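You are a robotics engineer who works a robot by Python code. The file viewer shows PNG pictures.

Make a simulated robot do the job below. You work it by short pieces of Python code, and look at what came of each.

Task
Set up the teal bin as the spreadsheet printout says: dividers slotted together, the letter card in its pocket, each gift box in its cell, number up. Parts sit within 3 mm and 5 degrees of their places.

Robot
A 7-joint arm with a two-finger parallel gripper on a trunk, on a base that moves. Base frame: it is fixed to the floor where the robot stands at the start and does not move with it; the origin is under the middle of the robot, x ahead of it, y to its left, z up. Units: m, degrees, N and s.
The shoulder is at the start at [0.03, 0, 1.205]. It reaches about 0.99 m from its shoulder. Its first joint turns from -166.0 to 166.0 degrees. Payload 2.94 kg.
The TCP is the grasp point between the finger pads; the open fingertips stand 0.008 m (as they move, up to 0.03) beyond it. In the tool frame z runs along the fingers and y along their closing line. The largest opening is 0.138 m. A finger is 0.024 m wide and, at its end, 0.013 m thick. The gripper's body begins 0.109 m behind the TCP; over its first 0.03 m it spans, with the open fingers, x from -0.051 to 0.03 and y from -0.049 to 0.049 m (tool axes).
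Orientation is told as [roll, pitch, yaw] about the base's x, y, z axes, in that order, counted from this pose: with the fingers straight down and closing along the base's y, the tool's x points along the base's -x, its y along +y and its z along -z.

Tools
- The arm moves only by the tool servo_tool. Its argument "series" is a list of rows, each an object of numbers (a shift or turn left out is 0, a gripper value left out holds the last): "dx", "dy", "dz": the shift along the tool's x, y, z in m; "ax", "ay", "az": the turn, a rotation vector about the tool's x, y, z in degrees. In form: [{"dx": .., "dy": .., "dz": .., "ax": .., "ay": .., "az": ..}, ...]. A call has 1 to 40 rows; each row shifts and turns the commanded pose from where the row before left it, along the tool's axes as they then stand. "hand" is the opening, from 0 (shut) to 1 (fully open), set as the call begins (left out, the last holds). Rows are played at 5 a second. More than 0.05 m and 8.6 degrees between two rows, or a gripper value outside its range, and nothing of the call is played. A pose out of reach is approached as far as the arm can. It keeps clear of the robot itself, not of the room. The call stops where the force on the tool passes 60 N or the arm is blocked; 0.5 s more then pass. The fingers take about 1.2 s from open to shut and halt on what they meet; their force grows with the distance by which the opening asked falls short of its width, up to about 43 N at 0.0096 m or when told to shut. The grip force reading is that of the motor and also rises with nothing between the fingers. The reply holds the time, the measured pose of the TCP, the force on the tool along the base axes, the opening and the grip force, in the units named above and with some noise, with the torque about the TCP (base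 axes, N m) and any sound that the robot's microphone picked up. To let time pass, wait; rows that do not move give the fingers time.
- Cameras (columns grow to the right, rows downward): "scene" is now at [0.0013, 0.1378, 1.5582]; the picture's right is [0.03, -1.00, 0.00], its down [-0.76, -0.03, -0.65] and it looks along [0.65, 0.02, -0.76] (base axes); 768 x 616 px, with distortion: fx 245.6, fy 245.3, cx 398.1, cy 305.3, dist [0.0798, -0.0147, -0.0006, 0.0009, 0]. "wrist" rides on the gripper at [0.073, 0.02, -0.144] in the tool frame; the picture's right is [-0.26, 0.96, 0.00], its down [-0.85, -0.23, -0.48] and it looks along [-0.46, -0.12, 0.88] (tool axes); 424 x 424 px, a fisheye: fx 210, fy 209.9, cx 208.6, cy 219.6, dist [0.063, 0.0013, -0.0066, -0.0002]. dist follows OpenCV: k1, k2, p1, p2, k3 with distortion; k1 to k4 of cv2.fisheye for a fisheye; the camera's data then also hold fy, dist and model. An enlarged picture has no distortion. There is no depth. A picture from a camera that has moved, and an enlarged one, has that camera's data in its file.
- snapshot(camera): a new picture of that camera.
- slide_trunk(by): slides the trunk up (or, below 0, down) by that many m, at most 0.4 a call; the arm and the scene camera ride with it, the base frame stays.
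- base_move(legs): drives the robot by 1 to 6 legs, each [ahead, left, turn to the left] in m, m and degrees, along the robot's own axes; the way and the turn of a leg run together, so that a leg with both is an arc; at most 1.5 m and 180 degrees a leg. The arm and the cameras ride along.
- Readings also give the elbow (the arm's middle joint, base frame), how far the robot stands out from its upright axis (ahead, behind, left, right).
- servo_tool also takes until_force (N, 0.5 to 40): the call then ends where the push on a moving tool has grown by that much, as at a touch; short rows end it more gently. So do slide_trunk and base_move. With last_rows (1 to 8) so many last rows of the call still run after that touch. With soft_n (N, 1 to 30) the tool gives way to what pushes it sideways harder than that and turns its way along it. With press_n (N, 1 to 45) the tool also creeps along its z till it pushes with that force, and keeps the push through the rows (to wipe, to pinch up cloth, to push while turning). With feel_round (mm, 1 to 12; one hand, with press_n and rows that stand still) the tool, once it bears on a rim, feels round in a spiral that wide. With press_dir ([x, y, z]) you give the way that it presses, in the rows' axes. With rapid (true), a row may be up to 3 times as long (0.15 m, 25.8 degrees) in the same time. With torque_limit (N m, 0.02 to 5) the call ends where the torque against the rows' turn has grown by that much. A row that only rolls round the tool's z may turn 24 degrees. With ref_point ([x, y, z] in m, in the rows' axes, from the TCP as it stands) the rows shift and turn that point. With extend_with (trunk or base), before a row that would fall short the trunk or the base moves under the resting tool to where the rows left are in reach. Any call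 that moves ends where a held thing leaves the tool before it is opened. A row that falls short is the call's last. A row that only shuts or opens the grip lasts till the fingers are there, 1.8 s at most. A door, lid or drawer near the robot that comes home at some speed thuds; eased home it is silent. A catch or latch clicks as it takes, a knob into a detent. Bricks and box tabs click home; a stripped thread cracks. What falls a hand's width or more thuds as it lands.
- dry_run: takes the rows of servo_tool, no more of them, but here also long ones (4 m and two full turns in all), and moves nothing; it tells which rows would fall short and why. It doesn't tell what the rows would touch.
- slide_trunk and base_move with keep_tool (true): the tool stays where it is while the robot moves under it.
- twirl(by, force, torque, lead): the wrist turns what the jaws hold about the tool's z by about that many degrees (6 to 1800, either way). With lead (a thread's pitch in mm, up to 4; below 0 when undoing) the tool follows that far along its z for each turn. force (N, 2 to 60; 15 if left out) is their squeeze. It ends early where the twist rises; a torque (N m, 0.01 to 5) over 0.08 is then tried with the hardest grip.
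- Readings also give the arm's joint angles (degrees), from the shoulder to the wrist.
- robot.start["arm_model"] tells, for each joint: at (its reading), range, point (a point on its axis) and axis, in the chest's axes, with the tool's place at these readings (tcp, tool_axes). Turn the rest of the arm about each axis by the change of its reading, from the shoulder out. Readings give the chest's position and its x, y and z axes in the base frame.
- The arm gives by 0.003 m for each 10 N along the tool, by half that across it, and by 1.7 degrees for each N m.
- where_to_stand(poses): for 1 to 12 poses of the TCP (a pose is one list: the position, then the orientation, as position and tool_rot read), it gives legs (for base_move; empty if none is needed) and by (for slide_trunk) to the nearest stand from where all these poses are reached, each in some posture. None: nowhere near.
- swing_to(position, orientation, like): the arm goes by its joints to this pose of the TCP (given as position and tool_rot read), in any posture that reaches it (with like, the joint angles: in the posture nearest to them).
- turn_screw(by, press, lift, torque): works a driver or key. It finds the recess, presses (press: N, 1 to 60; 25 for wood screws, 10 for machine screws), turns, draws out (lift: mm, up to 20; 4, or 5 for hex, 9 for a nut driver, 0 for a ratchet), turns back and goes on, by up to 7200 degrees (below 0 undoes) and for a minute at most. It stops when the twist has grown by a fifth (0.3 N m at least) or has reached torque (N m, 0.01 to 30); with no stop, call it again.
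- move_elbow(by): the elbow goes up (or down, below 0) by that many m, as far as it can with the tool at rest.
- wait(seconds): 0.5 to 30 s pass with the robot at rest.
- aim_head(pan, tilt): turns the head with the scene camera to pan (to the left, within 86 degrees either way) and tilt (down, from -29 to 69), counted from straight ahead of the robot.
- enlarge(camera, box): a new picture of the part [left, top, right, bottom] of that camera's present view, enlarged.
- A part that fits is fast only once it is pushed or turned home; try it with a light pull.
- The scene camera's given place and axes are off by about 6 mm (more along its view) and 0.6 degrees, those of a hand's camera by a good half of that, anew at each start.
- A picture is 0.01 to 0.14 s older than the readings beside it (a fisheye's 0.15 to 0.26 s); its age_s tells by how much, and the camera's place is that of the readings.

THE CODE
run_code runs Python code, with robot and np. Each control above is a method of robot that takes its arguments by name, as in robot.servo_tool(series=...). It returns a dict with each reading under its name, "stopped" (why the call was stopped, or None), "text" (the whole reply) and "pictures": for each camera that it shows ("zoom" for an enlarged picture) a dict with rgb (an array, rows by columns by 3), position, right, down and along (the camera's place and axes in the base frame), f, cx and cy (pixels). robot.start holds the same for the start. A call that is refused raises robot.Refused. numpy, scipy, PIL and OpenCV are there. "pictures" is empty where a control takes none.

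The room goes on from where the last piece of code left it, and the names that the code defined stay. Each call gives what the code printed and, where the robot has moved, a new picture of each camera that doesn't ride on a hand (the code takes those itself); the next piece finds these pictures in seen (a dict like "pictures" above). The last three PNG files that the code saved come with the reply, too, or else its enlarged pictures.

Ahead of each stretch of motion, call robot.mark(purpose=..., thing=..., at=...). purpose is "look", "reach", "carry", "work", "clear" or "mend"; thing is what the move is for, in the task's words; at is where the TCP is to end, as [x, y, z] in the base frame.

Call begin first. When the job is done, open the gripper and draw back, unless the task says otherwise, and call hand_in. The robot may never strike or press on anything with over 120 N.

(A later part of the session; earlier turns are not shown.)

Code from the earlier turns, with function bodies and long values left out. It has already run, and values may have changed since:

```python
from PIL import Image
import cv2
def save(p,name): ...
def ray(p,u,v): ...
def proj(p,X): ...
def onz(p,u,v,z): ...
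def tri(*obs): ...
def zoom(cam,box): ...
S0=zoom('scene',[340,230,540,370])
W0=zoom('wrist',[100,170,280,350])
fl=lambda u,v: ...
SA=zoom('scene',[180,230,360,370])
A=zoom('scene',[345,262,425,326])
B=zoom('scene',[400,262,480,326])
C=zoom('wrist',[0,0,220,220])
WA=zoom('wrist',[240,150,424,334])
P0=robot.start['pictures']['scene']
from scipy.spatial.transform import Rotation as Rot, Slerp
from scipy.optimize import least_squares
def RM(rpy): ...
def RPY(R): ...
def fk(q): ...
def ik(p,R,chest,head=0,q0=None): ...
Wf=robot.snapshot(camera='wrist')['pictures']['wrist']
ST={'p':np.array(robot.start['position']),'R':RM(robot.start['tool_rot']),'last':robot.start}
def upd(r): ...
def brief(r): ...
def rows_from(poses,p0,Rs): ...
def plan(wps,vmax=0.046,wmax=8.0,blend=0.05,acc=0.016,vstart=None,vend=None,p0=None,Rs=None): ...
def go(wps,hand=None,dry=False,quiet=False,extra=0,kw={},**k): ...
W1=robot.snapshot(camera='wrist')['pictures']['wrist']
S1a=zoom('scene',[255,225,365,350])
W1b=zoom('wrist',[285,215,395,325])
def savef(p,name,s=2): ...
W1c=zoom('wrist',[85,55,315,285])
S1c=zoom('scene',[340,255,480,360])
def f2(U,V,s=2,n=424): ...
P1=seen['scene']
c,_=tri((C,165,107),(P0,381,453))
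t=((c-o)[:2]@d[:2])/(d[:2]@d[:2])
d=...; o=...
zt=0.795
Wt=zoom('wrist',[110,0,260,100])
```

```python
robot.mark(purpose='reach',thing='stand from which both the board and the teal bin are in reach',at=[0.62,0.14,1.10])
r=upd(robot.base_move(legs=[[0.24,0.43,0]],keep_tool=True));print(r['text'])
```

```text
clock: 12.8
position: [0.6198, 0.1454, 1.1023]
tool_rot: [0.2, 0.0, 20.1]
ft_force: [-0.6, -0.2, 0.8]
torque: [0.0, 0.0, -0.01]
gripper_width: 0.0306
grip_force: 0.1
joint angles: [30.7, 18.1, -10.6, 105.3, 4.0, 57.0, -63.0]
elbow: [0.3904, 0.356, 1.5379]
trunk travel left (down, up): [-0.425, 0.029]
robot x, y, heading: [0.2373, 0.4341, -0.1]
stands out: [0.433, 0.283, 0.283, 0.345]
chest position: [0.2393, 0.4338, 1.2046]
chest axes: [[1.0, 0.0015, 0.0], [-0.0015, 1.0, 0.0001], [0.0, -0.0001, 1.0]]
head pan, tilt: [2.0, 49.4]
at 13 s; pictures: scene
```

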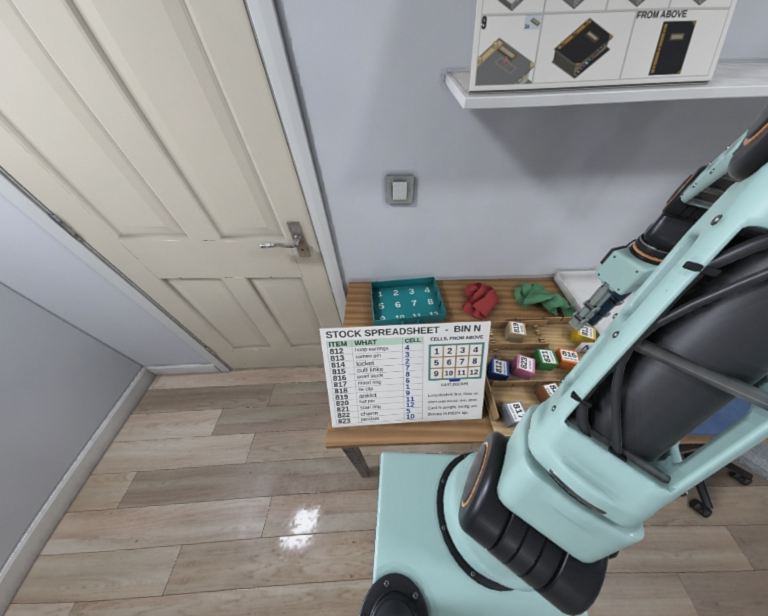

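```python
import copy
CAL={'wrist':np.zeros(6),'scene':np.zeros(6)}
def cal(p,cam,c=None):
    c=CAL[cam] if c is None else c
    R=np.stack([p['right'],p['down'],p['along']],1).astype(float)
    U,_,Vt=np.linalg.svd(R);R=U@Vt
    q=dict(p);q['position']=np.array(p['position'])+R@c[:3];R=R@Rot.from_rotvec(c[3:]).as_matrix()
    q['right'],q['down'],q['along']=R.T;return q
class View:
    def __init__(s,cam,tiles,tool=None): s.cam=cam;s.tiles=tiles;s.tool=tool
    def sample(s,X):
        sh=X.shape[:-1];X=X.reshape(-1,3);out=np.zeros((len(X),3),np.uint8);best=np.zeros(len(X))
        for t in s.tiles:
            p=cal(t,s.cam);uv=proj(p,X);h,w=t['rgb'].shape[:2]
            ok=(uv[:,0]>=0)&(uv[:,0]<=w-1)&(uv[:,1]>=0)&(uv[:,1]<=h-1)&((X-p['position'])@p['along']>0)&(t['f']>best)
            if not ok.any(): continue
            m=cv2.remap(t['rgb'],np.clip(uv[:,0],-5,5000).reshape(sh).astype('f4'),np.clip(uv[:,1],-5,5000).reshape(sh).astype('f4'),cv2.INTER_CUBIC,borderMode=cv2.BORDER_REPLICATE).reshape(-1,3)
            out[ok]=m[ok];best[ok]=t['f']
        return out.reshape(*sh,3)
    def ortho(s,c,size,res,yaw=0):
        # picture up = +x (turned by yaw), left = +y ; size=(rows,cols) in m
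        n0,n1=int(round(size[0]/res)),int(round(size[1]/res));a=np.radians(yaw)
        ex=np.array([np.cos(a),np.sin(a),0]);ey=np.array([-np.sin(a),np.cos(a),0])
        i,j=np.meshgrid(np.arange(n0)-(n0-1)/2,np.arange(n1)-(n1-1)/2,indexing='ij')
        return s.sample(np.array(c)-i[...,None]*res*ex-j[...,None]*res*ey)
    def cam0(s): return cal(s.tiles[0],s.cam)
def grab(cam,boxes=(),step=70):
    r=robot.snapshot(camera=cam);T=[r['pictures'][cam]]
    H,W=T[0]['rgb'].shape[:2]
    for b in boxes:
        sx=step*(768/616 if cam=='scene' else 1)
        nx=max(1,int(np.ceil((b[2]-b[0])/(sx-8))));ny=max(1,int(np.ceil((b[3]-b[1])/(step-8))))
        for cx in b[0]+(np.arange(nx)+.5)*(b[2]-b[0])/nx:
            for cy in b[1]+(np.arange(ny)+.5)*(b[3]-b[1])/ny:
                cx_=np.clip(cx,sx/2,W-sx/2);cy_=np.clip(cy,step/2,H-step/2)
                try: T.append(zoom(cam,[cx_-sx/2,cy_-step/2,cx_+sx/2,cy_+step/2]))
                except Exception as e: print('zoom',e)
    return View(cam,T,(ST['p'].copy(),ST['R'].copy()))
V={}
V['s0']=View('scene',[P0,S0,SA,A,B,S1a,S1c])
V['w0']=View('wrist',[Wf,W0,WA])
V['w1']=View('wrist',[W1,W1b,W1c])
V['w2']=grab('wrist',[[80,55,310,250],[290,225,390,310]])
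V['s2']=grab('scene',[[355,265,460,335],[470,300,610,435]],step=90)
print(len(V['w2'].tiles),[round(t['f']) for t in V['w2'].tiles],[round(t['f']) for t in V['s2'].tiles])
Image.fromarray(V['w2'].ortho([.64,.125,.85],(.46,.48),.0005)).save('a.png')
Image.fromarray(V['s2'].ortho([.91,.56,.798],(.30,.38),.0004)).save('b.png')
Image.fromarray(V['w2'].ortho([.91,.56,.798],(.30,.38),.0004)).save('c.png')
```

```text
21 [210, 628, 850, 958, 1018, 766, 1000, 1166, 1206, 816, 1043, 1198, 1243, 702, 937, 1074, 1124, 963, 880, 714, 629] [246, 1680, 1680, 1689, 1711, 1712, 1721]
at 13 s; pictures: a.png, b.png, c.png
```

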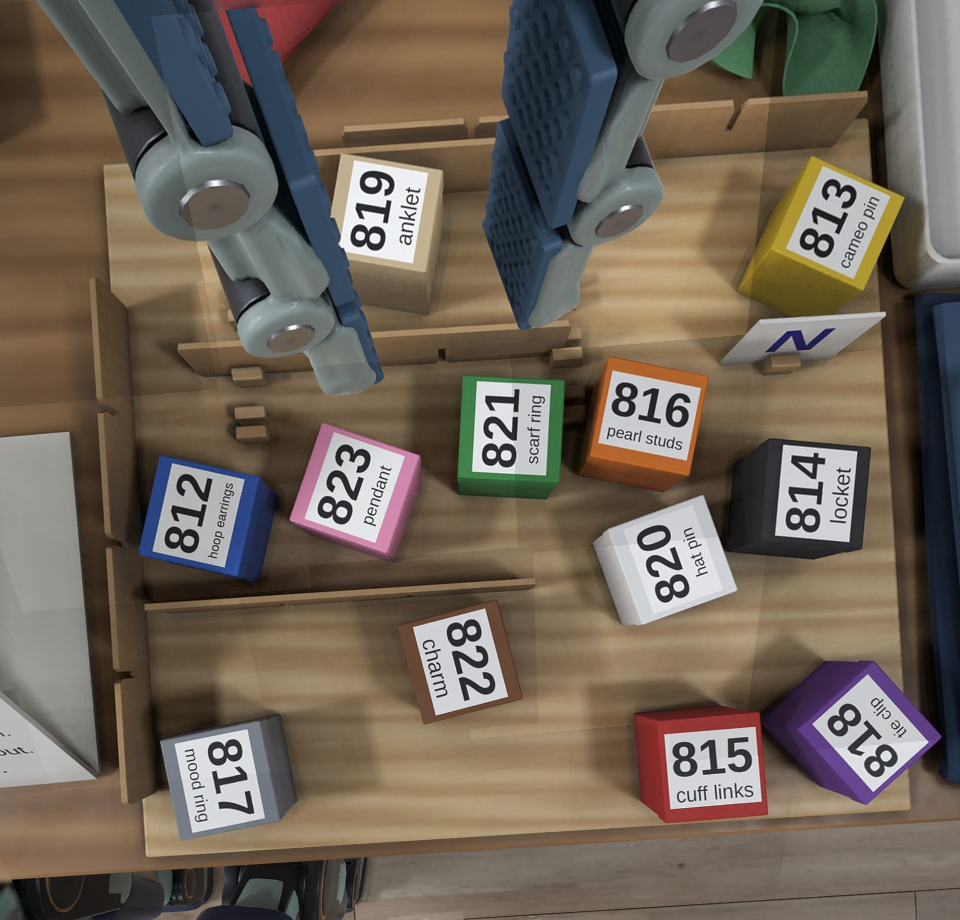

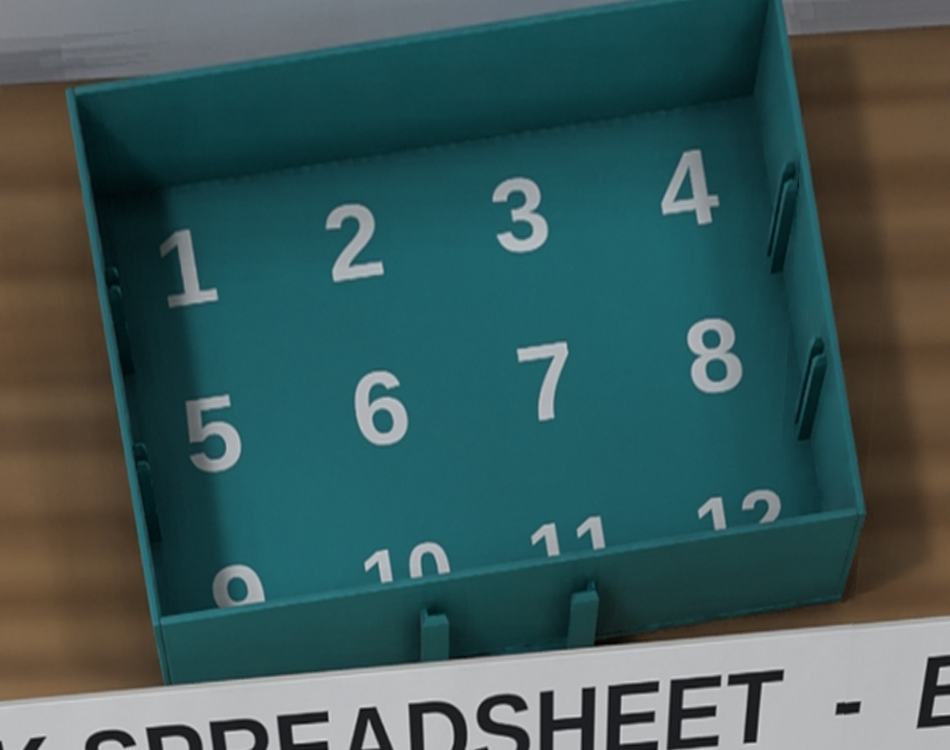

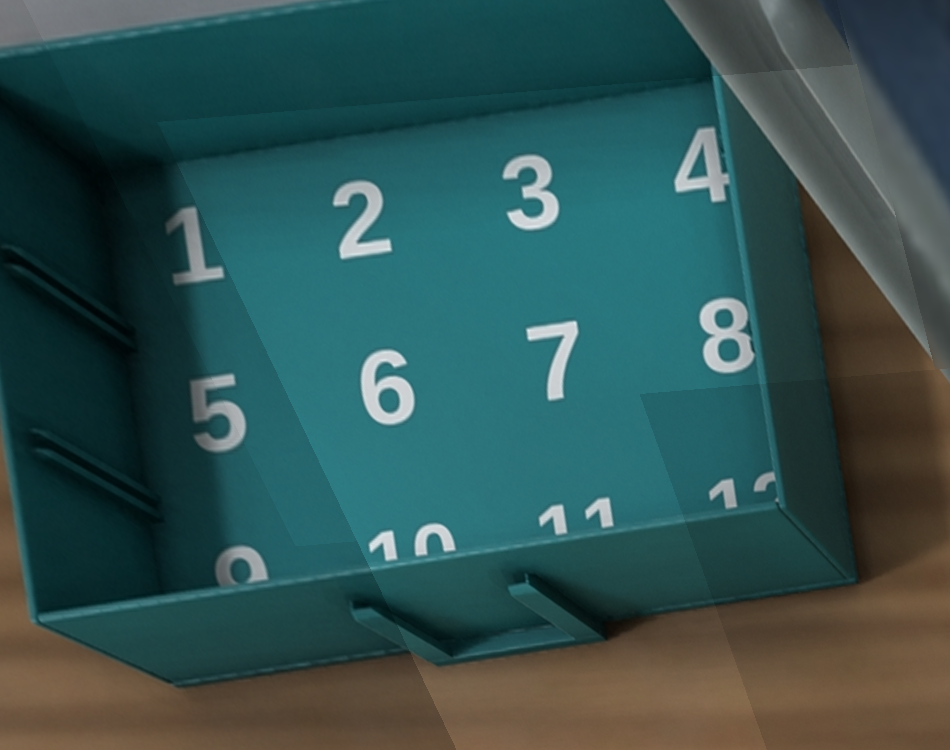

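```python
def o2w(c,size,res,U,Vv,yaw=0):
    n0,n1=int(round(size[0]/res)),int(round(size[1]/res));a=np.radians(yaw)
    ex=np.array([np.cos(a),np.sin(a),0]);ey=np.array([-np.sin(a),np.cos(a),0])
    return np.array(c)-(Vv-(n0-1)/2)*res*ex-(U-(n1-1)/2)*res*ey
LM={}
for n,q in {'812':(197,518),'823':(354,487),'821':(511,428),'816':(649,417),'814':(817,498),'820':(672,560),'822':(460,661),'817':(219,778),'815':(713,770),'818':(870,731),'813':(839,221),'819':(386,211)}.items():
    LM[n]=o2w([.64,.125,.85],(.46,.48),.0005,*q)
for n,q in {'n1':(193,245),'n2':(360,219),'n3':(532,192),'n4':(700,165),'n5':(218,413),'n6':(387,387),'n7':(555,361),'n8':(724,336)}.items():
    LM[n]=o2w([.91,.56,.798],(.30,.38),.0004,*q)
OBS={}  # (lm,view)->pixel in tile 0
def gray(im): return cv2.cvtColor(im,cv2.COLOR_RGB2GRAY).astype('f4')
def match(n,ref,v,ps=0.034,sr=0.02,res=0.0003,thr=0.8):
    T=gray(V[ref].ortho(LM[n],(ps,ps),res));I=gray(V[v].ortho(LM[n],(ps+2*sr,ps+2*sr),res))
    T=cv2.GaussianBlur(T,(0,0),1.5);I=cv2.GaussianBlur(I,(0,0),1.5)
    m=cv2.matchTemplate(I,T,cv2.TM_CCOEFF_NORMED);_,s,_,(j,i)=cv2.minMaxLoc(m)
    if s<thr or not(0<i<m.shape[0]-1 and 0<j<m.shape[1]-1): return None,s
    di=.5*(m[i-1,j]-m[i+1,j])/(m[i-1,j]-2*m[i,j]+m[i+1,j]);dj=.5*(m[i,j-1]-m[i,j+1])/(m[i,j-1]-2*m[i,j]+m[i,j+1])
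    X=LM[n]-np.array([(i+di-(m.shape[0]-1)/2)*res,(j+dj-(m.shape[1]-1)/2)*res,0])
    return X,s
REF={n:'w2' for n in LM}
for n in('n4','n8'): REF[n]='s2'
for n in LM: OBS[n,REF[n]]=proj(V[REF[n]].cam0(),LM[n])[0]
def refpos(n):
    return onz(V[REF[n]].cam0(),*OBS[n,REF[n]],LM[n][2])
def observe(v,names=None,**k):
    out=[]
    for n in names or list(LM):
        if v==REF[n]: continue
        keep=LM[n];LM[n]=refpos(n)
        X,s=match(n,REF[n],v,**k);LM[n]=keep
        if X is not None: OBS[n,v]=proj(V[v].cam0(),X)[0];out.append(f'{n}:{s:.2f}')
        else: OBS.pop((n,v),None)
    print(v,' '.join(out))
def BA(show=True,extra=None):
    names=[n for n in LM if sum(1 for k in OBS if k[0]==n)>=2];vs=sorted({k[1] for k in OBS})
    x0=np.r_[CAL['wrist'],CAL['scene'],np.zeros(6*len(vs)),np.concatenate([LM[n] for n in names])]
    byv={v:[n for n in names if (n,v) in OBS] for v in vs}
    rays={v:None for v in vs}
    def f(x,det=False):
        c={'wrist':x[:6],'scene':x[6:12]};L=dict(zip(names,x[12+6*len(vs):].reshape(-1,3)));r=[];D={}
        for i,v in enumerate(vs):
            dv=x[12+6*i:18+6*i];sc=V[v].cam=='scene'
            r.append(dv/np.r_[[.0007 if sc else .0003]*3,[np.radians(.05)]*3])
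            if not byv[v]: continue
            p=cal(V[v].tiles[0],V[v].cam,c[V[v].cam]+dv)
            e=proj(p,np.array([L[n] for n in byv[v]]))-np.array([OBS[n,v] for n in byv[v]])
            r.append(e.ravel()/0.15);D[v]=(np.abs(e).max().round(2),dv[:3].round(4),np.degrees(dv[3:]).round(2))
        r.append(c['wrist']/np.r_[[.0035]*3,[np.radians(.35)]*3]);r.append(c['scene']/np.r_[.006,.006,.009,[np.radians(.6)]*3])
        bz=[L[n][2] for n in names if n[0]=='8'];nz=[L[n][2] for n in names if n[0]=='n']
        if bz: r.append((np.array(bz)-np.mean(bz))/.0002)
        if nz: r.append((np.array(nz)-np.mean(nz))/.0002)
        if extra: r.append(extra(L,c))
        return D if det else np.concatenate(r)
    s=least_squares(f,x0,loss='soft_l1',f_scale=2,x_scale=1e-3)
    CAL['wrist']=s.x[:6];CAL['scene']=s.x[6:12]
    for n,X in zip(names,s.x[12+6*len(vs):].reshape(-1,3)): LM[n]=X
    if show:
        sd=np.sqrt(np.diag(np.linalg.inv(s.jac.T@s.jac)))
        for k,o in(('wrist',0),('scene',6)): print(k,(CAL[k][:3]*1000).round(1),np.degrees(CAL[k][3:]).round(2),'sd',(sd[o:o+3]*1000).round(1),np.degrees(sd[o+3:o+6]).round(2))
        for v,d in f(s.x,True).items(): print(' ',v,len(byv[v]),*d)
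        print({n:LM[n].round(4).tolist() for n in names}, 'sd',(sd[-3:]*1000).round(1))
for it in range(2):
    for v in V: observe(v)
    BA(show=it==1)
Image.fromarray(V['s2'].ortho([.64,.125,.85],(.46,.48),.0005)).save('a.png')
```

```text
s0 823:0.98 821:0.97 816:0.97 814:0.97 820:0.98 822:0.97 817:0.98 815:0.96 813:0.98 819:0.97 n1:0.98 n2:0.99 n3:0.99 n4:0.99
w0 812:0.97 823:0.97 821:0.96 816:0.95 814:0.94 820:0.96 822:0.97 817:0.97 813:0.94 819:0.93
w1 812:0.98 823:0.97 821:0.97 816:0.97 814:0.97 820:0.98 822:0.98 817:0.98 815:0.97 818:0.98 813:0.97 819:0.95 n1:0.98 n2:0.99 n3:0.99 n4:0.97 n5:0.99 n6:0.99 n7:0.99 n8:0.97
w2 n4:0.95 n8:0.97
s2 812:0.97 823:0.97 821:0.97 816:0.97 817:0.91 813:0.92 819:0.96 n1:0.99 n2:0.99 n3:1.00 n5:0.99 n6:0.99 n7:1.00
s0 823:1.00 821:0.99 816:0.98 814:0.99 820:0.98 822:0.99 817:0.99 815:0.98 813:0.99 819:0.99 n1:0.97 n2:0.99 n3:0.99 n4:0.99
w0 812:0.97 823:0.97 821:0.96 816:0.96 814:0.95 820:0.97 822:0.97 817:0.98 813:0.94 819:0.94
w1 812:0.98 823:0.98 821:0.97 816:0.97 814:0.98 820:0.97 822:0.98 817:0.98 815:0.98 818:0.98 813:0.97 819:0.95 n1:0.98 n2:0.99 n3:0.99 n4:0.97 n5:0.99 n6:0.99 n7:0.99 n8:0.97
w2 n4:0.94 n8:0.97
s2 812:0.99 823:0.99 821:0.98 816:0.99 817:0.93 813:0.94 819:0.99 n1:0.99 n2:1.00 n3:1.00 n5:0.99 n6:1.00 n7:1.00
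wrist [ 4.7 -1.3  0.6] [-0.01  0.08 -0.23] sd [2.8 2.5 3.1] [0.11 0.12 0.14]
scene [ 2.  -5.3  2.1] [-0.05  0.28 -0.11] sd [3.  3.5 3.3] [0.17 0.11 0.13]
  s0 14 0.55 [ 0.0002  0.0001 -0.    ] [-0.    0.02 -0.01]
  s2 15 0.58 [-0.0002 -0.0002  0.0001] [ 0.   -0.02  0.  ]
  w0 10 0.56 [-0.      0.0001  0.    ] [-0.01  0.01 -0.06]
  w1 20 0.18 [ 0.0002 -0.0011 -0.0014] [ 0.26 -0.03  0.36]
  w2 20 0.24 [-0.0001  0.0007  0.0015] [-0.13  0.02 -0.06]
{'812': [0.6092, 0.2675, 0.8593], '823': [0.625, 0.1907, 0.86], '821': [0.6538, 0.115, 0.8596], '816': [0.6593, 0.048, 0.8594], '814': [0.6207, -0.0336, 0.8597], '820': [0.59, 0.0364, 0.8594], '822': [0.5408, 0.1391, 0.8597], '817': [0.4832, 0.2559, 0.8595], '815': [0.4886, 0.0163, 0.8597], '818': [0.5078, -0.0599, 0.8596], '813': [0.7551, -0.0438, 0.8596], '819': [0.7589, 0.1757, 0.8599], 'n1': [0.9513, 0.6677, 0.8061], 'n2': [0.9617, 0.6022, 0.8061], 'n3': [0.9727, 0.5351, 0.8061], 'n4': [0.9924, 0.4641, 0.8061], 'n5': [0.8856, 0.6575, 0.8061], 'n6': [0.896, 0.5912, 0.8061], 'n7': [0.9066, 0.5256, 0.8061], 'n8': [0.9248, 0.4546, 0.8061]} sd [2.1 2.6 4. ]
at 13 s; pictures: a.png
```

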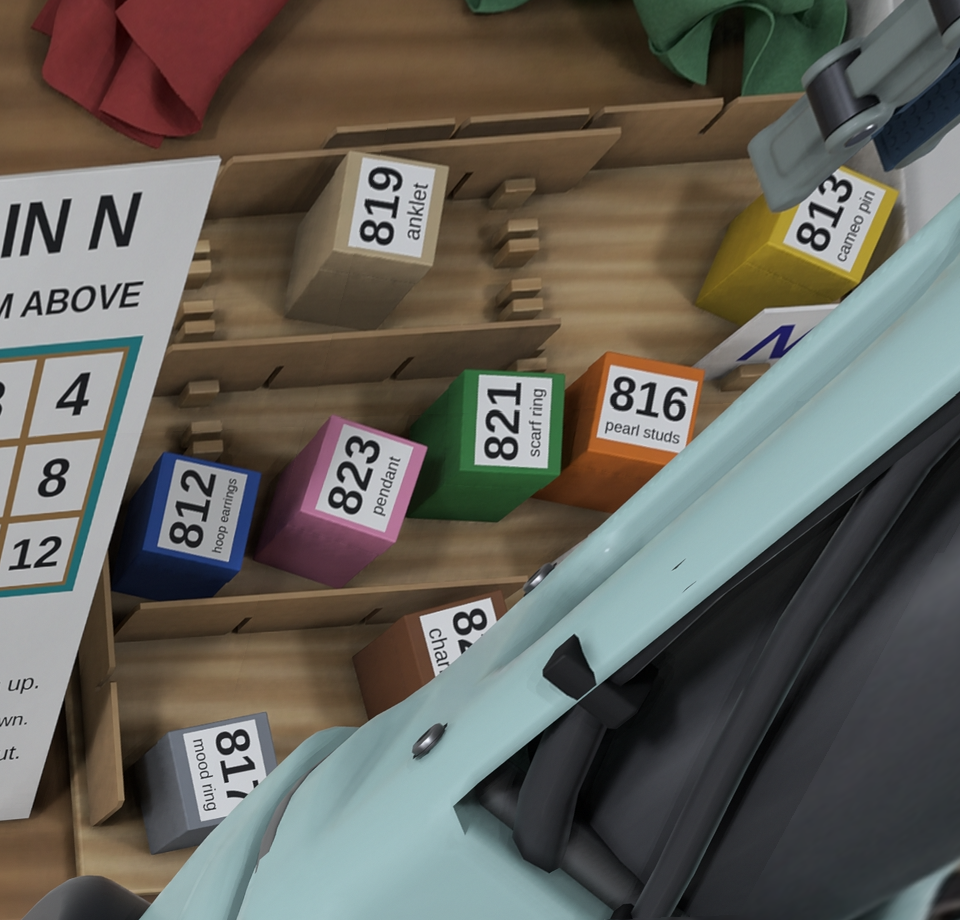

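```python
r=upd(robot.wait(seconds=0.6));brief(r)
V['w3']=grab('wrist',[[80,55,310,250],[290,225,390,310]])
V['s3']=grab('scene',[[355,265,460,335],[470,300,610,435]],step=90)
for n in LM:
    new='s3' if n in('n4','n8') else 'w3'
    REF[n]=new;OBS[n,new]=proj(V[new].cam0(),LM[n])[0]
for k in list(OBS):
    if k[1] in('w1','w2','s2'): OBS.pop(k)
for it in range(2):
    for v in ('s0','w0','w3','s3'): observe(v)
    BA(show=it==1)
def vplane(view,c,yaw,size,res):
    # vertical plane through c, running along direction yaw; picture right = that direction
    a=np.radians(yaw);e=np.array([np.cos(a),np.sin(a),0]);n0,n1=int(round(size[0]/res)),int(round(size[1]/res))
    i,j=np.meshgrid(np.arange(n0)-(n0-1)/2,np.arange(n1)-(n1-1)/2,indexing='ij')
    return view.sample(np.array(c)+j[...,None]*res*e-i[...,None]*res*np.array([0,0,1.]))
ims=[V[v].ortho([.785,.09,.848],(.09,.38),.0003) for v in('w3','s3','s0','w0')]
Image.fromarray(np.vstack(ims)).save('a.png')
ims=[V[v].ortho([.60,.30,.848],(.32,.10),.0003) for v in('w3','s3','s0','w0')]
Image.fromarray(np.hstack(ims)).save('b.png')
```

```text
t 13.4 pos [0.62, 0.1457, 1.1025] rot [0.1, 0.0, 20.1] F [-0.6, 0.3, -0.7] T [0.02, -0.01, -0.01] w 0.0306 g 0.0 stop None
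   | mean force: [-0.29, 0.07, 0.07]
s0 823:0.99 821:0.96 816:0.98 814:0.99 820:0.99 822:0.99 817:0.99 815:0.98 813:0.99 819:0.99 n1:0.99 n2:0.99 n3:0.99 n4:0.99
w0 812:0.97 823:0.97 821:0.94 816:0.96 814:0.95 820:0.97 822:0.97 817:0.98 813:0.94 819:0.94
w3 n4:0.94 n8:0.97
s3 812:0.99 823:0.99 821:0.96 816:0.99 817:0.94 813:0.94 819:0.99 n1:0.99 n2:1.00 n3:1.00 n5:0.99 n6:1.00 n7:1.00
s0 823:0.99 821:0.96 816:0.99 814:0.99 820:0.99 822:0.99 817:0.99 815:0.98 813:1.00 819:0.99 n1:0.99 n2:0.99 n3:0.99 n4:0.99
w0 812:0.97 823:0.97 821:0.94 816:0.96 814:0.95 820:0.97 822:0.97 817:0.98 813:0.94 819:0.94
w3 n4:0.94 n8:0.97
s3 812:1.00 823:0.99 821:0.96 816:0.99 817:0.94 813:0.93 819:0.99 n1:0.99 n2:1.00 n3:1.00 n5:0.99 n6:1.00 n7:1.00
wrist [ 2.6 -2.4 -0.2] [-0.12  0.12 -0.28] sd [2.5 2.6 3.1] [0.1  0.13 0.14]
scene [ 3.1 -4.8  0.5] [-0.03  0.31 -0.1 ] sd [2.7 3.5 3.3] [0.16 0.11 0.13]
  s0 14 0.54 [0.0001 0.0001 0.    ] [ 0.    0.01 -0.  ]
  s3 15 0.51 [-0.     -0.0001 -0.    ] [-0.   -0.01  0.  ]
  w0 10 0.47 [ 0.      0.0001 -0.0001] [-0.02 -0.   -0.02]
  w3 19 0.38 [-0.     -0.0001  0.0001] [0.01 0.   0.02]
{'812': [0.6079, 0.2654, 0.8611], '823': [0.6246, 0.188, 0.8617], '821': [0.6528, 0.1132, 0.8613], '816': [0.658, 0.0467, 0.8612], '814': [0.6202, -0.0347, 0.8615], '820': [0.5889, 0.035, 0.8612], '822': [0.5405, 0.137, 0.8615], '817': [0.4826, 0.2535, 0.8613], '815': [0.4887, 0.0149, 0.8615], '813': [0.7539, -0.0451, 0.8614], '819': [0.7579, 0.173, 0.8616], 'n1': [0.9501, 0.6655, 0.8076], 'n2': [0.9604, 0.6, 0.8076], 'n3': [0.9714, 0.533, 0.8076], 'n4': [0.9909, 0.4626, 0.8076], 'n5': [0.8844, 0.6551, 0.8076], 'n6': [0.8947, 0.5888, 0.8076], 'n7': [0.9053, 0.5233, 0.8076], 'n8': [0.9235, 0.4532, 0.8076]} sd [2.2 2.2 3.9]
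at 13 s; pictures: scene, a.png, b.png
```

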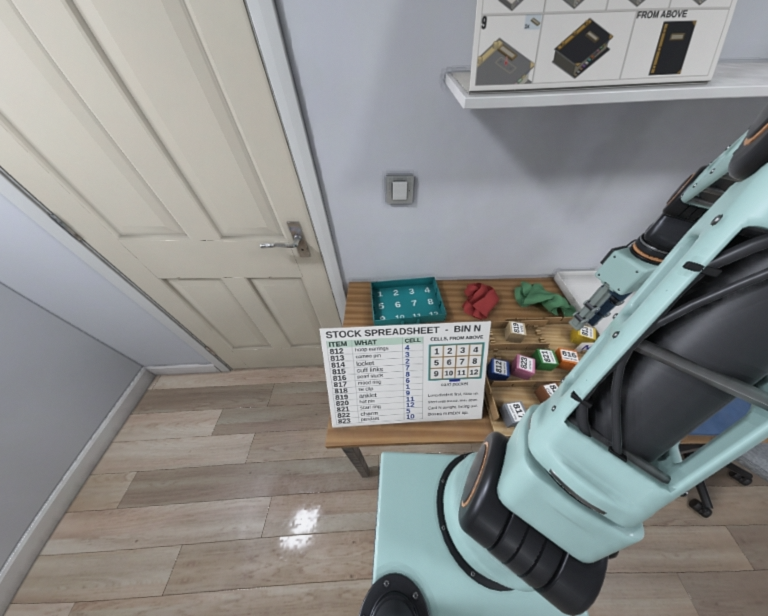

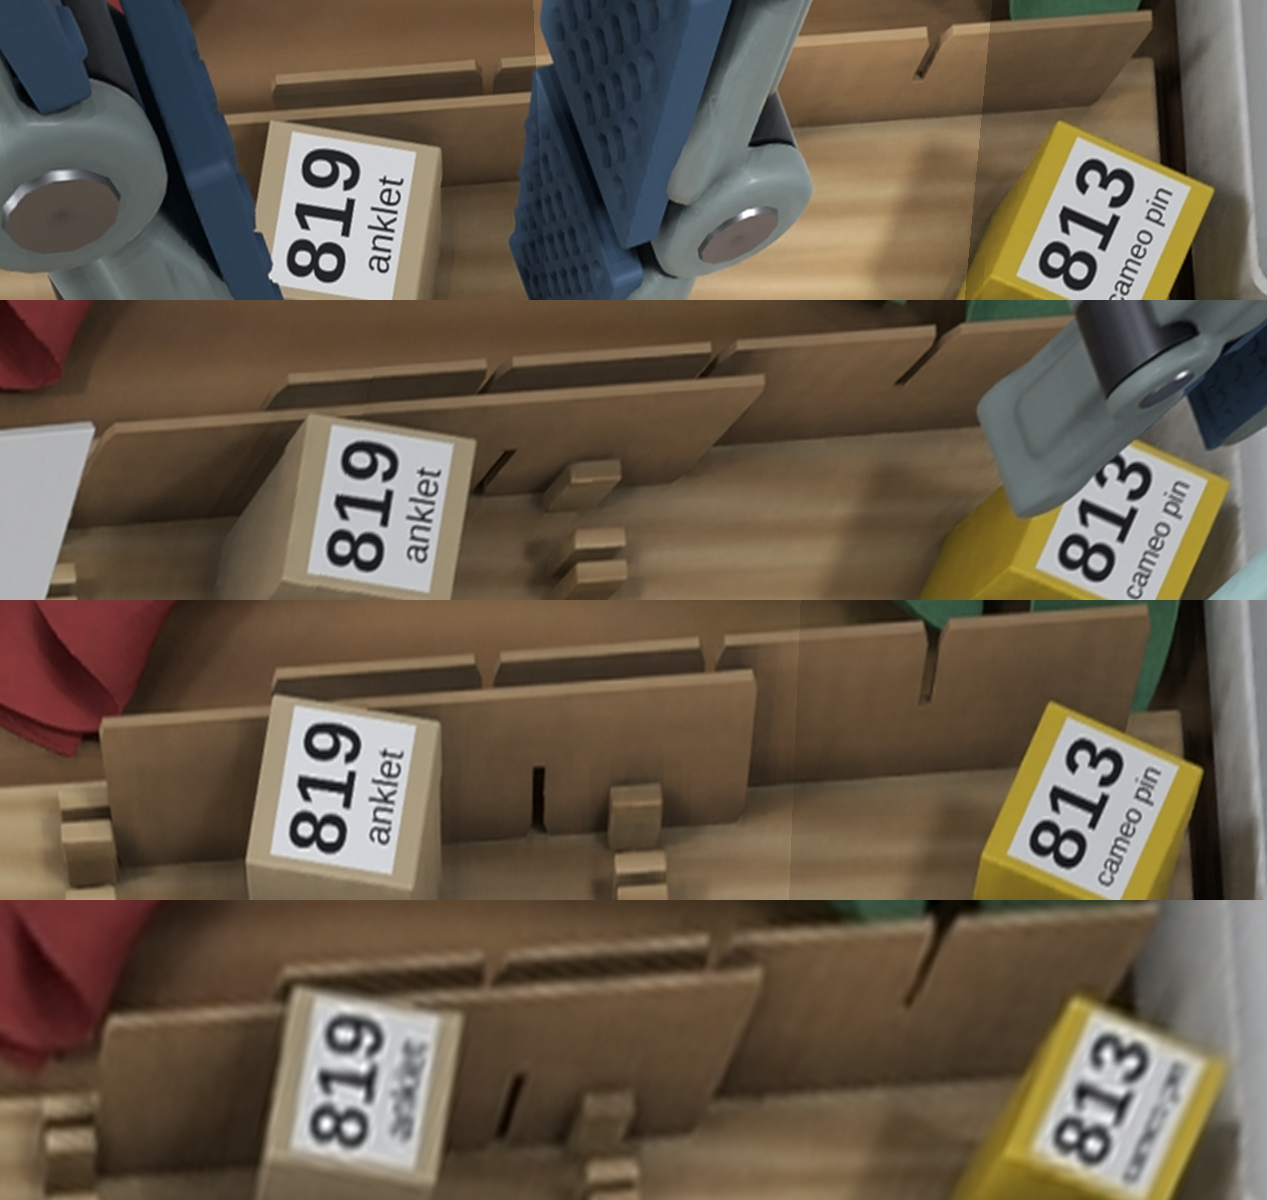

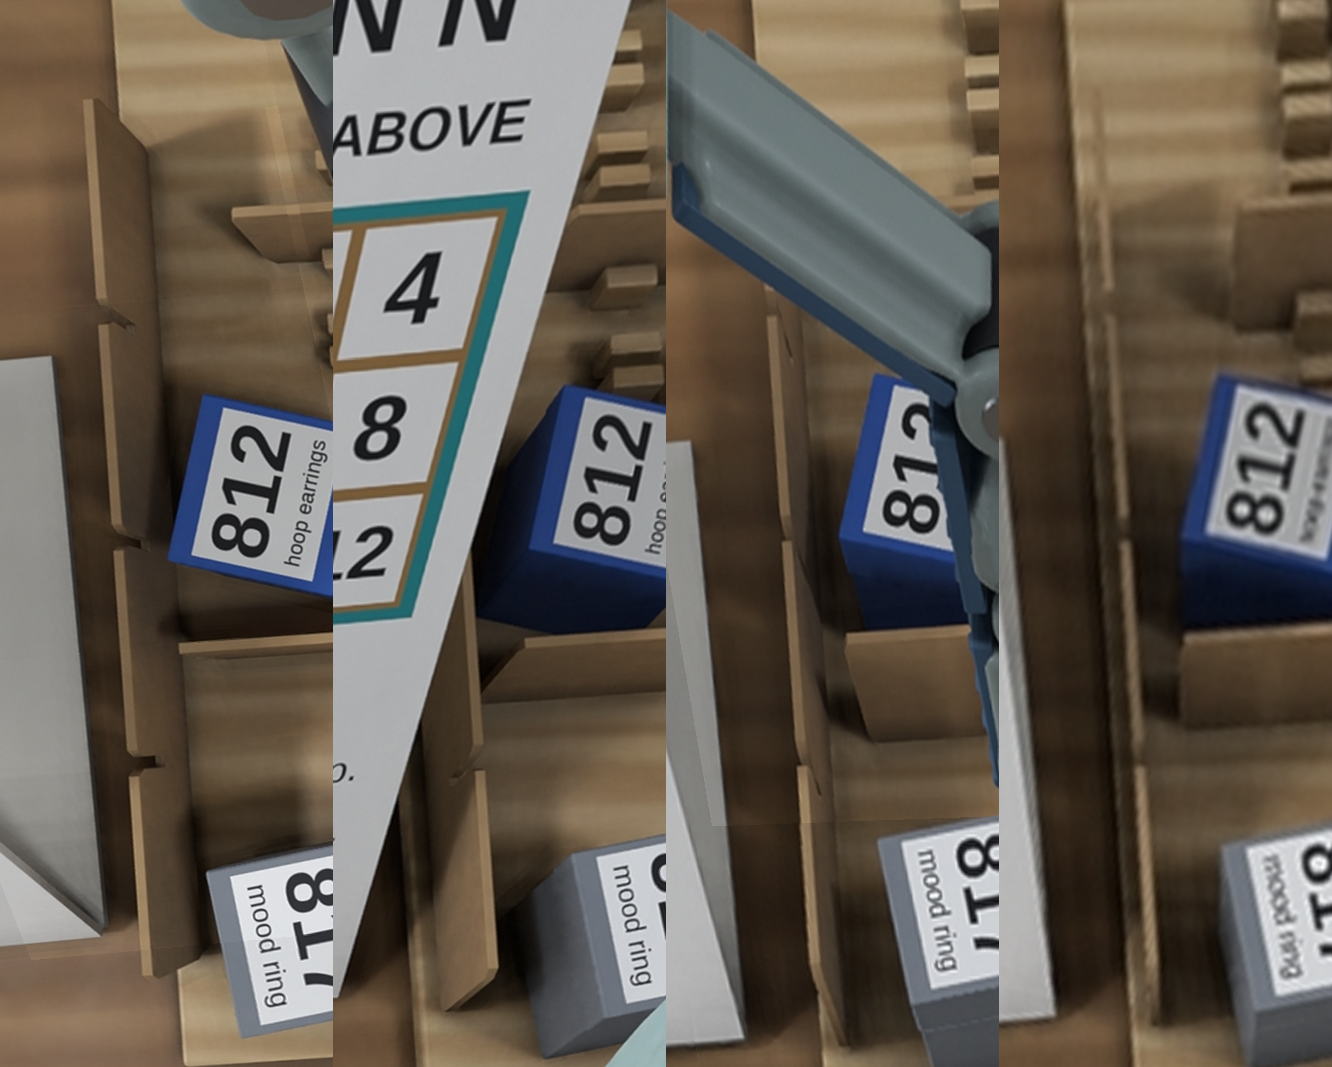

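```python
def trio(obs,c,size,res,yaw=0):
    A_=np.zeros((3,3));b=np.zeros(3);R=[]
    for v,U,Vv in obs:
        o=V[v].cam0()['position'];d=o2w(c,size,res,U,Vv,yaw)-o;d/=np.linalg.norm(d);M=np.eye(3)-np.outer(d,d);A_+=M;b+=M@o;R.append((o,M))
    X=np.linalg.solve(A_,b);return X.round(4),[round(float(np.linalg.norm(M@(X-o)))*1000,1) for o,M in R]
def o2z(v,U,Vv,c,size,res,z,yaw=0):
    o=V[v].cam0()['position'];d=o2w(c,size,res,U,Vv,yaw)-o;return (o+d*(z-o[2])/d[2]).round(4)
a=([.785,.09,.848],(.09,.38),.0003)
print('slot1',trio([('w3',476,66),('s3',486,66),('s0',475,61),('w0',484,58)],*a))
print('slot3',trio([('w3',927,33),('s3',936,31),('s0',924,28),('w0',932,24)],*a))
print('Rend',trio([('w3',1151,16),('s0',1148,11)],*a),'Lend',trio([('w3',274,81),('s3',287,81),('s0',274,75)],*a))
print('short R',trio([('s3',765,82),('s0',753,78),('w0',760,73)],*a),'L',trio([('s3',115,130),('s0',102,124),('w0',108,122)],*a))
print('board BR',trio([('w3',1153,59),('s0',1181,112)],*a))
b=([.60,.30,.848],(.32,.10),.0003)
print('left long near end',trio([('w3',148,975),('s3',493-333,968),('s0',815-666,962)],*b))
print('left long slot',trio([('w3',135,773),('s3',481-333,772),('s0',804-666,767),('w0',1141-999,767)],*b))
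print('left long mid',trio([('w3',118,550),('s0',787-666,543),('w0',1125-999,543)],*b), 'far',o2z('w3',89,100,*b,.852))
print('board FL',trio([('w3',185,1064),('s3',421-333,1066)],*b))
cb=[.905,.555,.85]
ims=[V[v].ortho(cb,(.26,.33),.0003,yaw=9) for v in('w3','s3')]
Image.fromarray(ims[0]).save('a.png');Image.fromarray(ims[1]).save('b.png')
print(ims[0].shape)
```

```text
slot1 (array([0.8062, 0.137 , 0.8529]), [0.4, 0.1, 0.4, 0.5])
slot3 (array([0.8163, 0.0035, 0.8529]), [0.2, 0.4, 0.3, 0.2])
Rend (array([ 0.8226, -0.0635,  0.8515]), [0.0, 0.0]) Lend (array([0.8013, 0.197 , 0.8537]), [0.4, 0.3, 0.4])
short R (array([0.8008, 0.0547, 0.8534]), [0.3, 0.3, 0.4]) L (array([0.7861, 0.2482, 0.854 ]), [0.2, 0.1, 0.2])
board BR (array([ 0.8369, -0.0851,  0.8114]), [0.0, 0.0])
left long near end (array([0.4682, 0.3037, 0.8527]), [0.2, 0.2, 0.3])
left long slot (array([0.5274, 0.3073, 0.8517]), [0.9, 0.7, 0.4, 0.2])
left long mid (array([0.5941, 0.3124, 0.8518]), [0.4, 0.3, 0.5]) far [0.728  0.3213 0.852 ]
board FL (array([0.4406, 0.3094, 0.8216]), [8.3, 8.3])
(867, 1100, 3)
at 13 s; pictures: a.png, b.png
```

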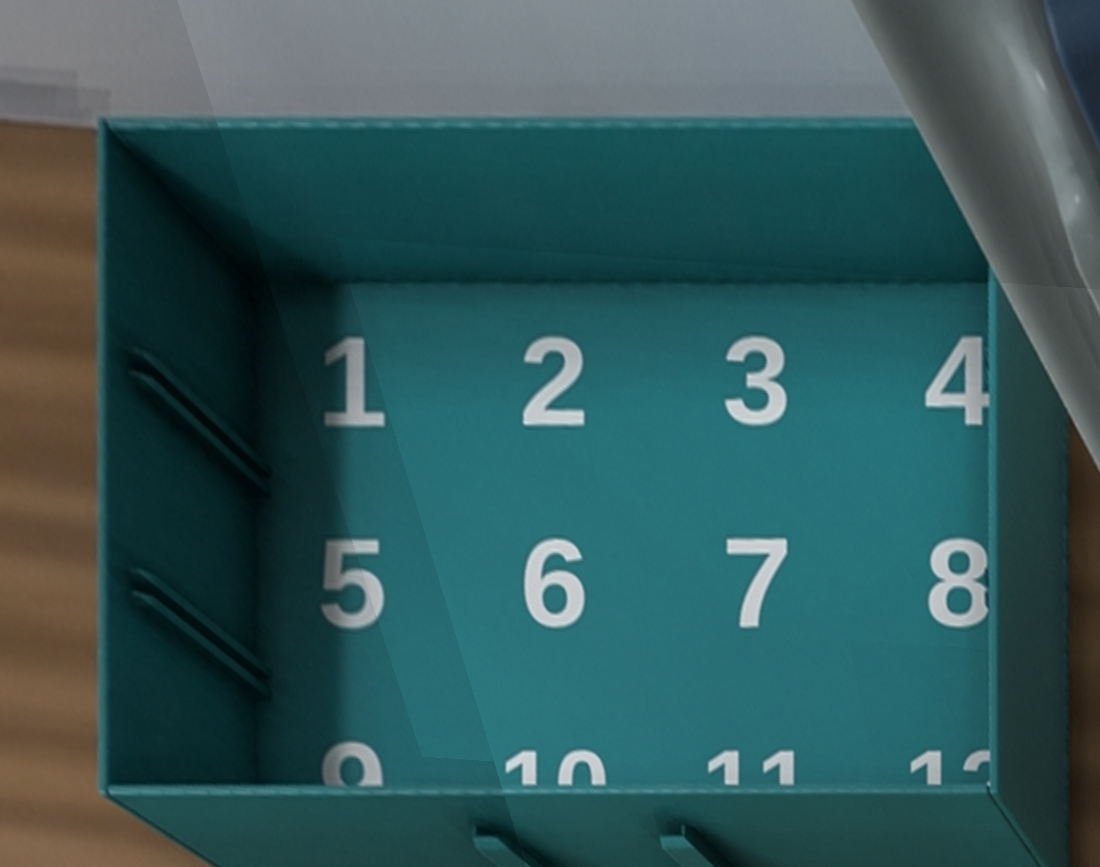

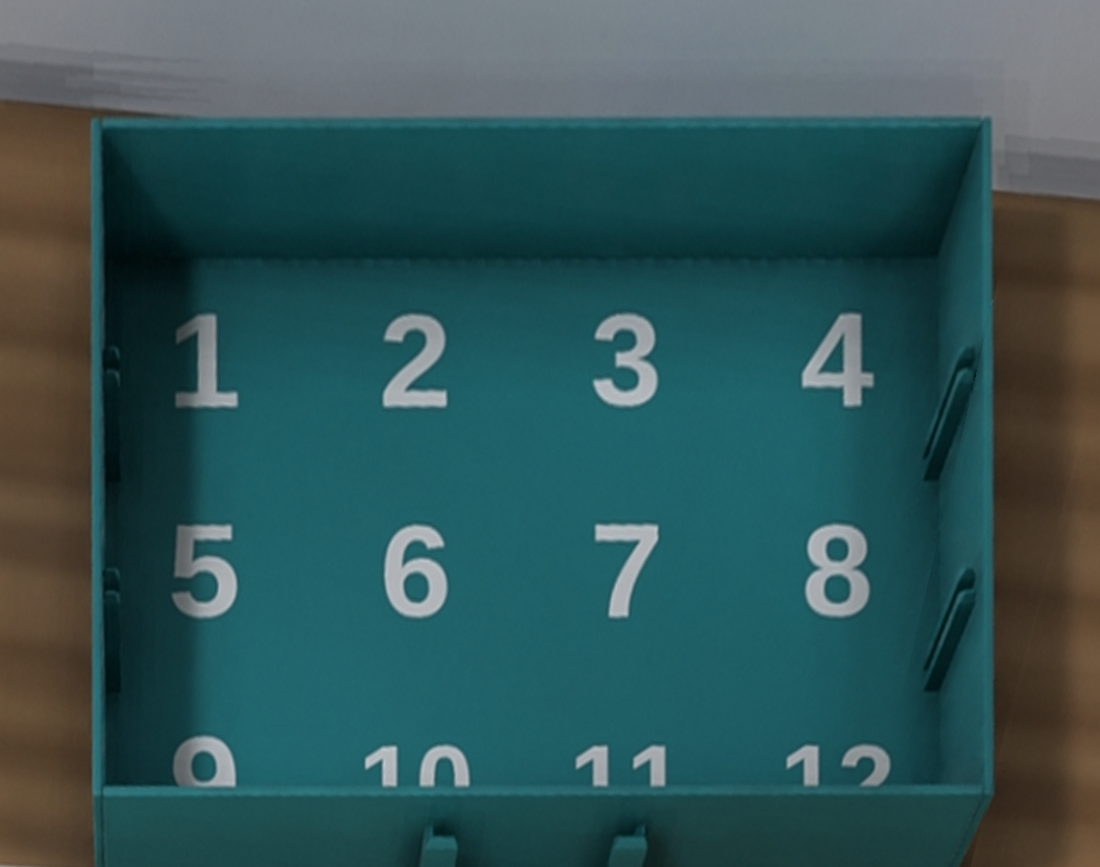

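```python
G3=zoom('scene',[555,225,675,340]);V['s3'].tiles.append(G3)
def draw(p,cam,pts,name,s=1,lines=(),labels=None):
    im=cv2.resize(p['rgb'],None,fx=s,fy=s,interpolation=cv2.INTER_CUBIC).copy();q=cal(p,cam)
    T=lambda X:(proj(q,X)+.5)*s-.5
    for i,(u,v) in enumerate(T(pts) if len(pts) else []):
        cv2.circle(im,(int(round(u)),int(round(v))),2,(255,0,0),-1)
        if labels: cv2.putText(im,str(labels[i]),(int(u)+4,int(v)),0,.4,(255,255,0),1)
    for l in lines:
        l=np.array(l);L=np.vstack([np.linspace(l[i],l[i+1],12) for i in range(len(l)-1)])
        cv2.polylines(im,[np.round(T(L)*16).astype(np.int32)],False,(255,0,255),1,cv2.LINE_AA,4)
    if name: Image.fromarray(im).save(name)
    return im
def t2w(X,tool=None):
    p,R=tool or (ST['p'],ST['R']);return np.atleast_2d(X)@R.T+p
def w2t(X,tool=None):
    p,R=tool or (ST['p'],ST['R']);return (np.atleast_2d(X)-p)@R
def rect(x0,x1,y0,y1,z): return [[x0,y0,z],[x1,y0,z],[x1,y1,z],[x0,y1,z],[x0,y0,z]]
ls=[t2w(rect(-.012,.012,.0153,.0283,z)) for z in (0.03,)]+[t2w(rect(-.012,.012,-.0153,-.0283,.03)),t2w(rect(-.051,.03,-.049,.049,-.109))]
draw(G3,'scene',t2w([[0,0,0],[.073,.02,-.144]]),'a.png',1.4,ls)
WF=zoom('wrist',[150,165,270,285]);draw(WF,'wrist',t2w([[0,0,0]]),'b.png',2,ls[:2])
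t0=V['w0'].tool=(np.array(robot.start['position']),RM(robot.start['tool_rot']))
draw(SA,'scene',t2w([[0,0,0],[.073,.02,-.144]],t0),'c.png',1.4,[t2w(rect(-.051,.03,-.049,.049,z),t0) for z in(-.109,-.16)])
S3s=zoom('scene',[440,310,520,430]);V['s3'].tiles.append(S3s)
print('sheet TR',tri((cal(S1a,'scene'),501,153),(V['s3'].cam0(),490,322)), 'BR',onz(cal(SA,'scene'),693,490,.806),'TL',tri((cal(SA,'scene'),47,135),(V['s3'].cam0(),319,329)))
print('shelf',tri((cal(P1,'scene'),269,77),(V['s3'].cam0(),463,109)),tri((cal(P1,'scene'),268,68),(V['s3'].cam0(),464,97)),'switch',tri((cal(P1,'scene'),285,155),(V['s3'].cam0(),400,190)))
```

```text
sheet TR (array([0.6223, 0.3513, 1.0676]), [0.001, 0.001]) BR [0.4736 0.3363 0.806 ] TL (array([0.5848, 0.7699, 1.0674]), [0.0005, 0.0005])
shelf (array([0.821 , 0.4711, 1.4389]), [0.0004, 0.0004]) (array([0.8313, 0.4712, 1.4528]), [0.0006, 0.0006]) switch (array([1.0346, 0.5881, 1.2   ]), [0.0012, 0.0012])
at 13 s; pictures: a.png, b.png, c.png
```

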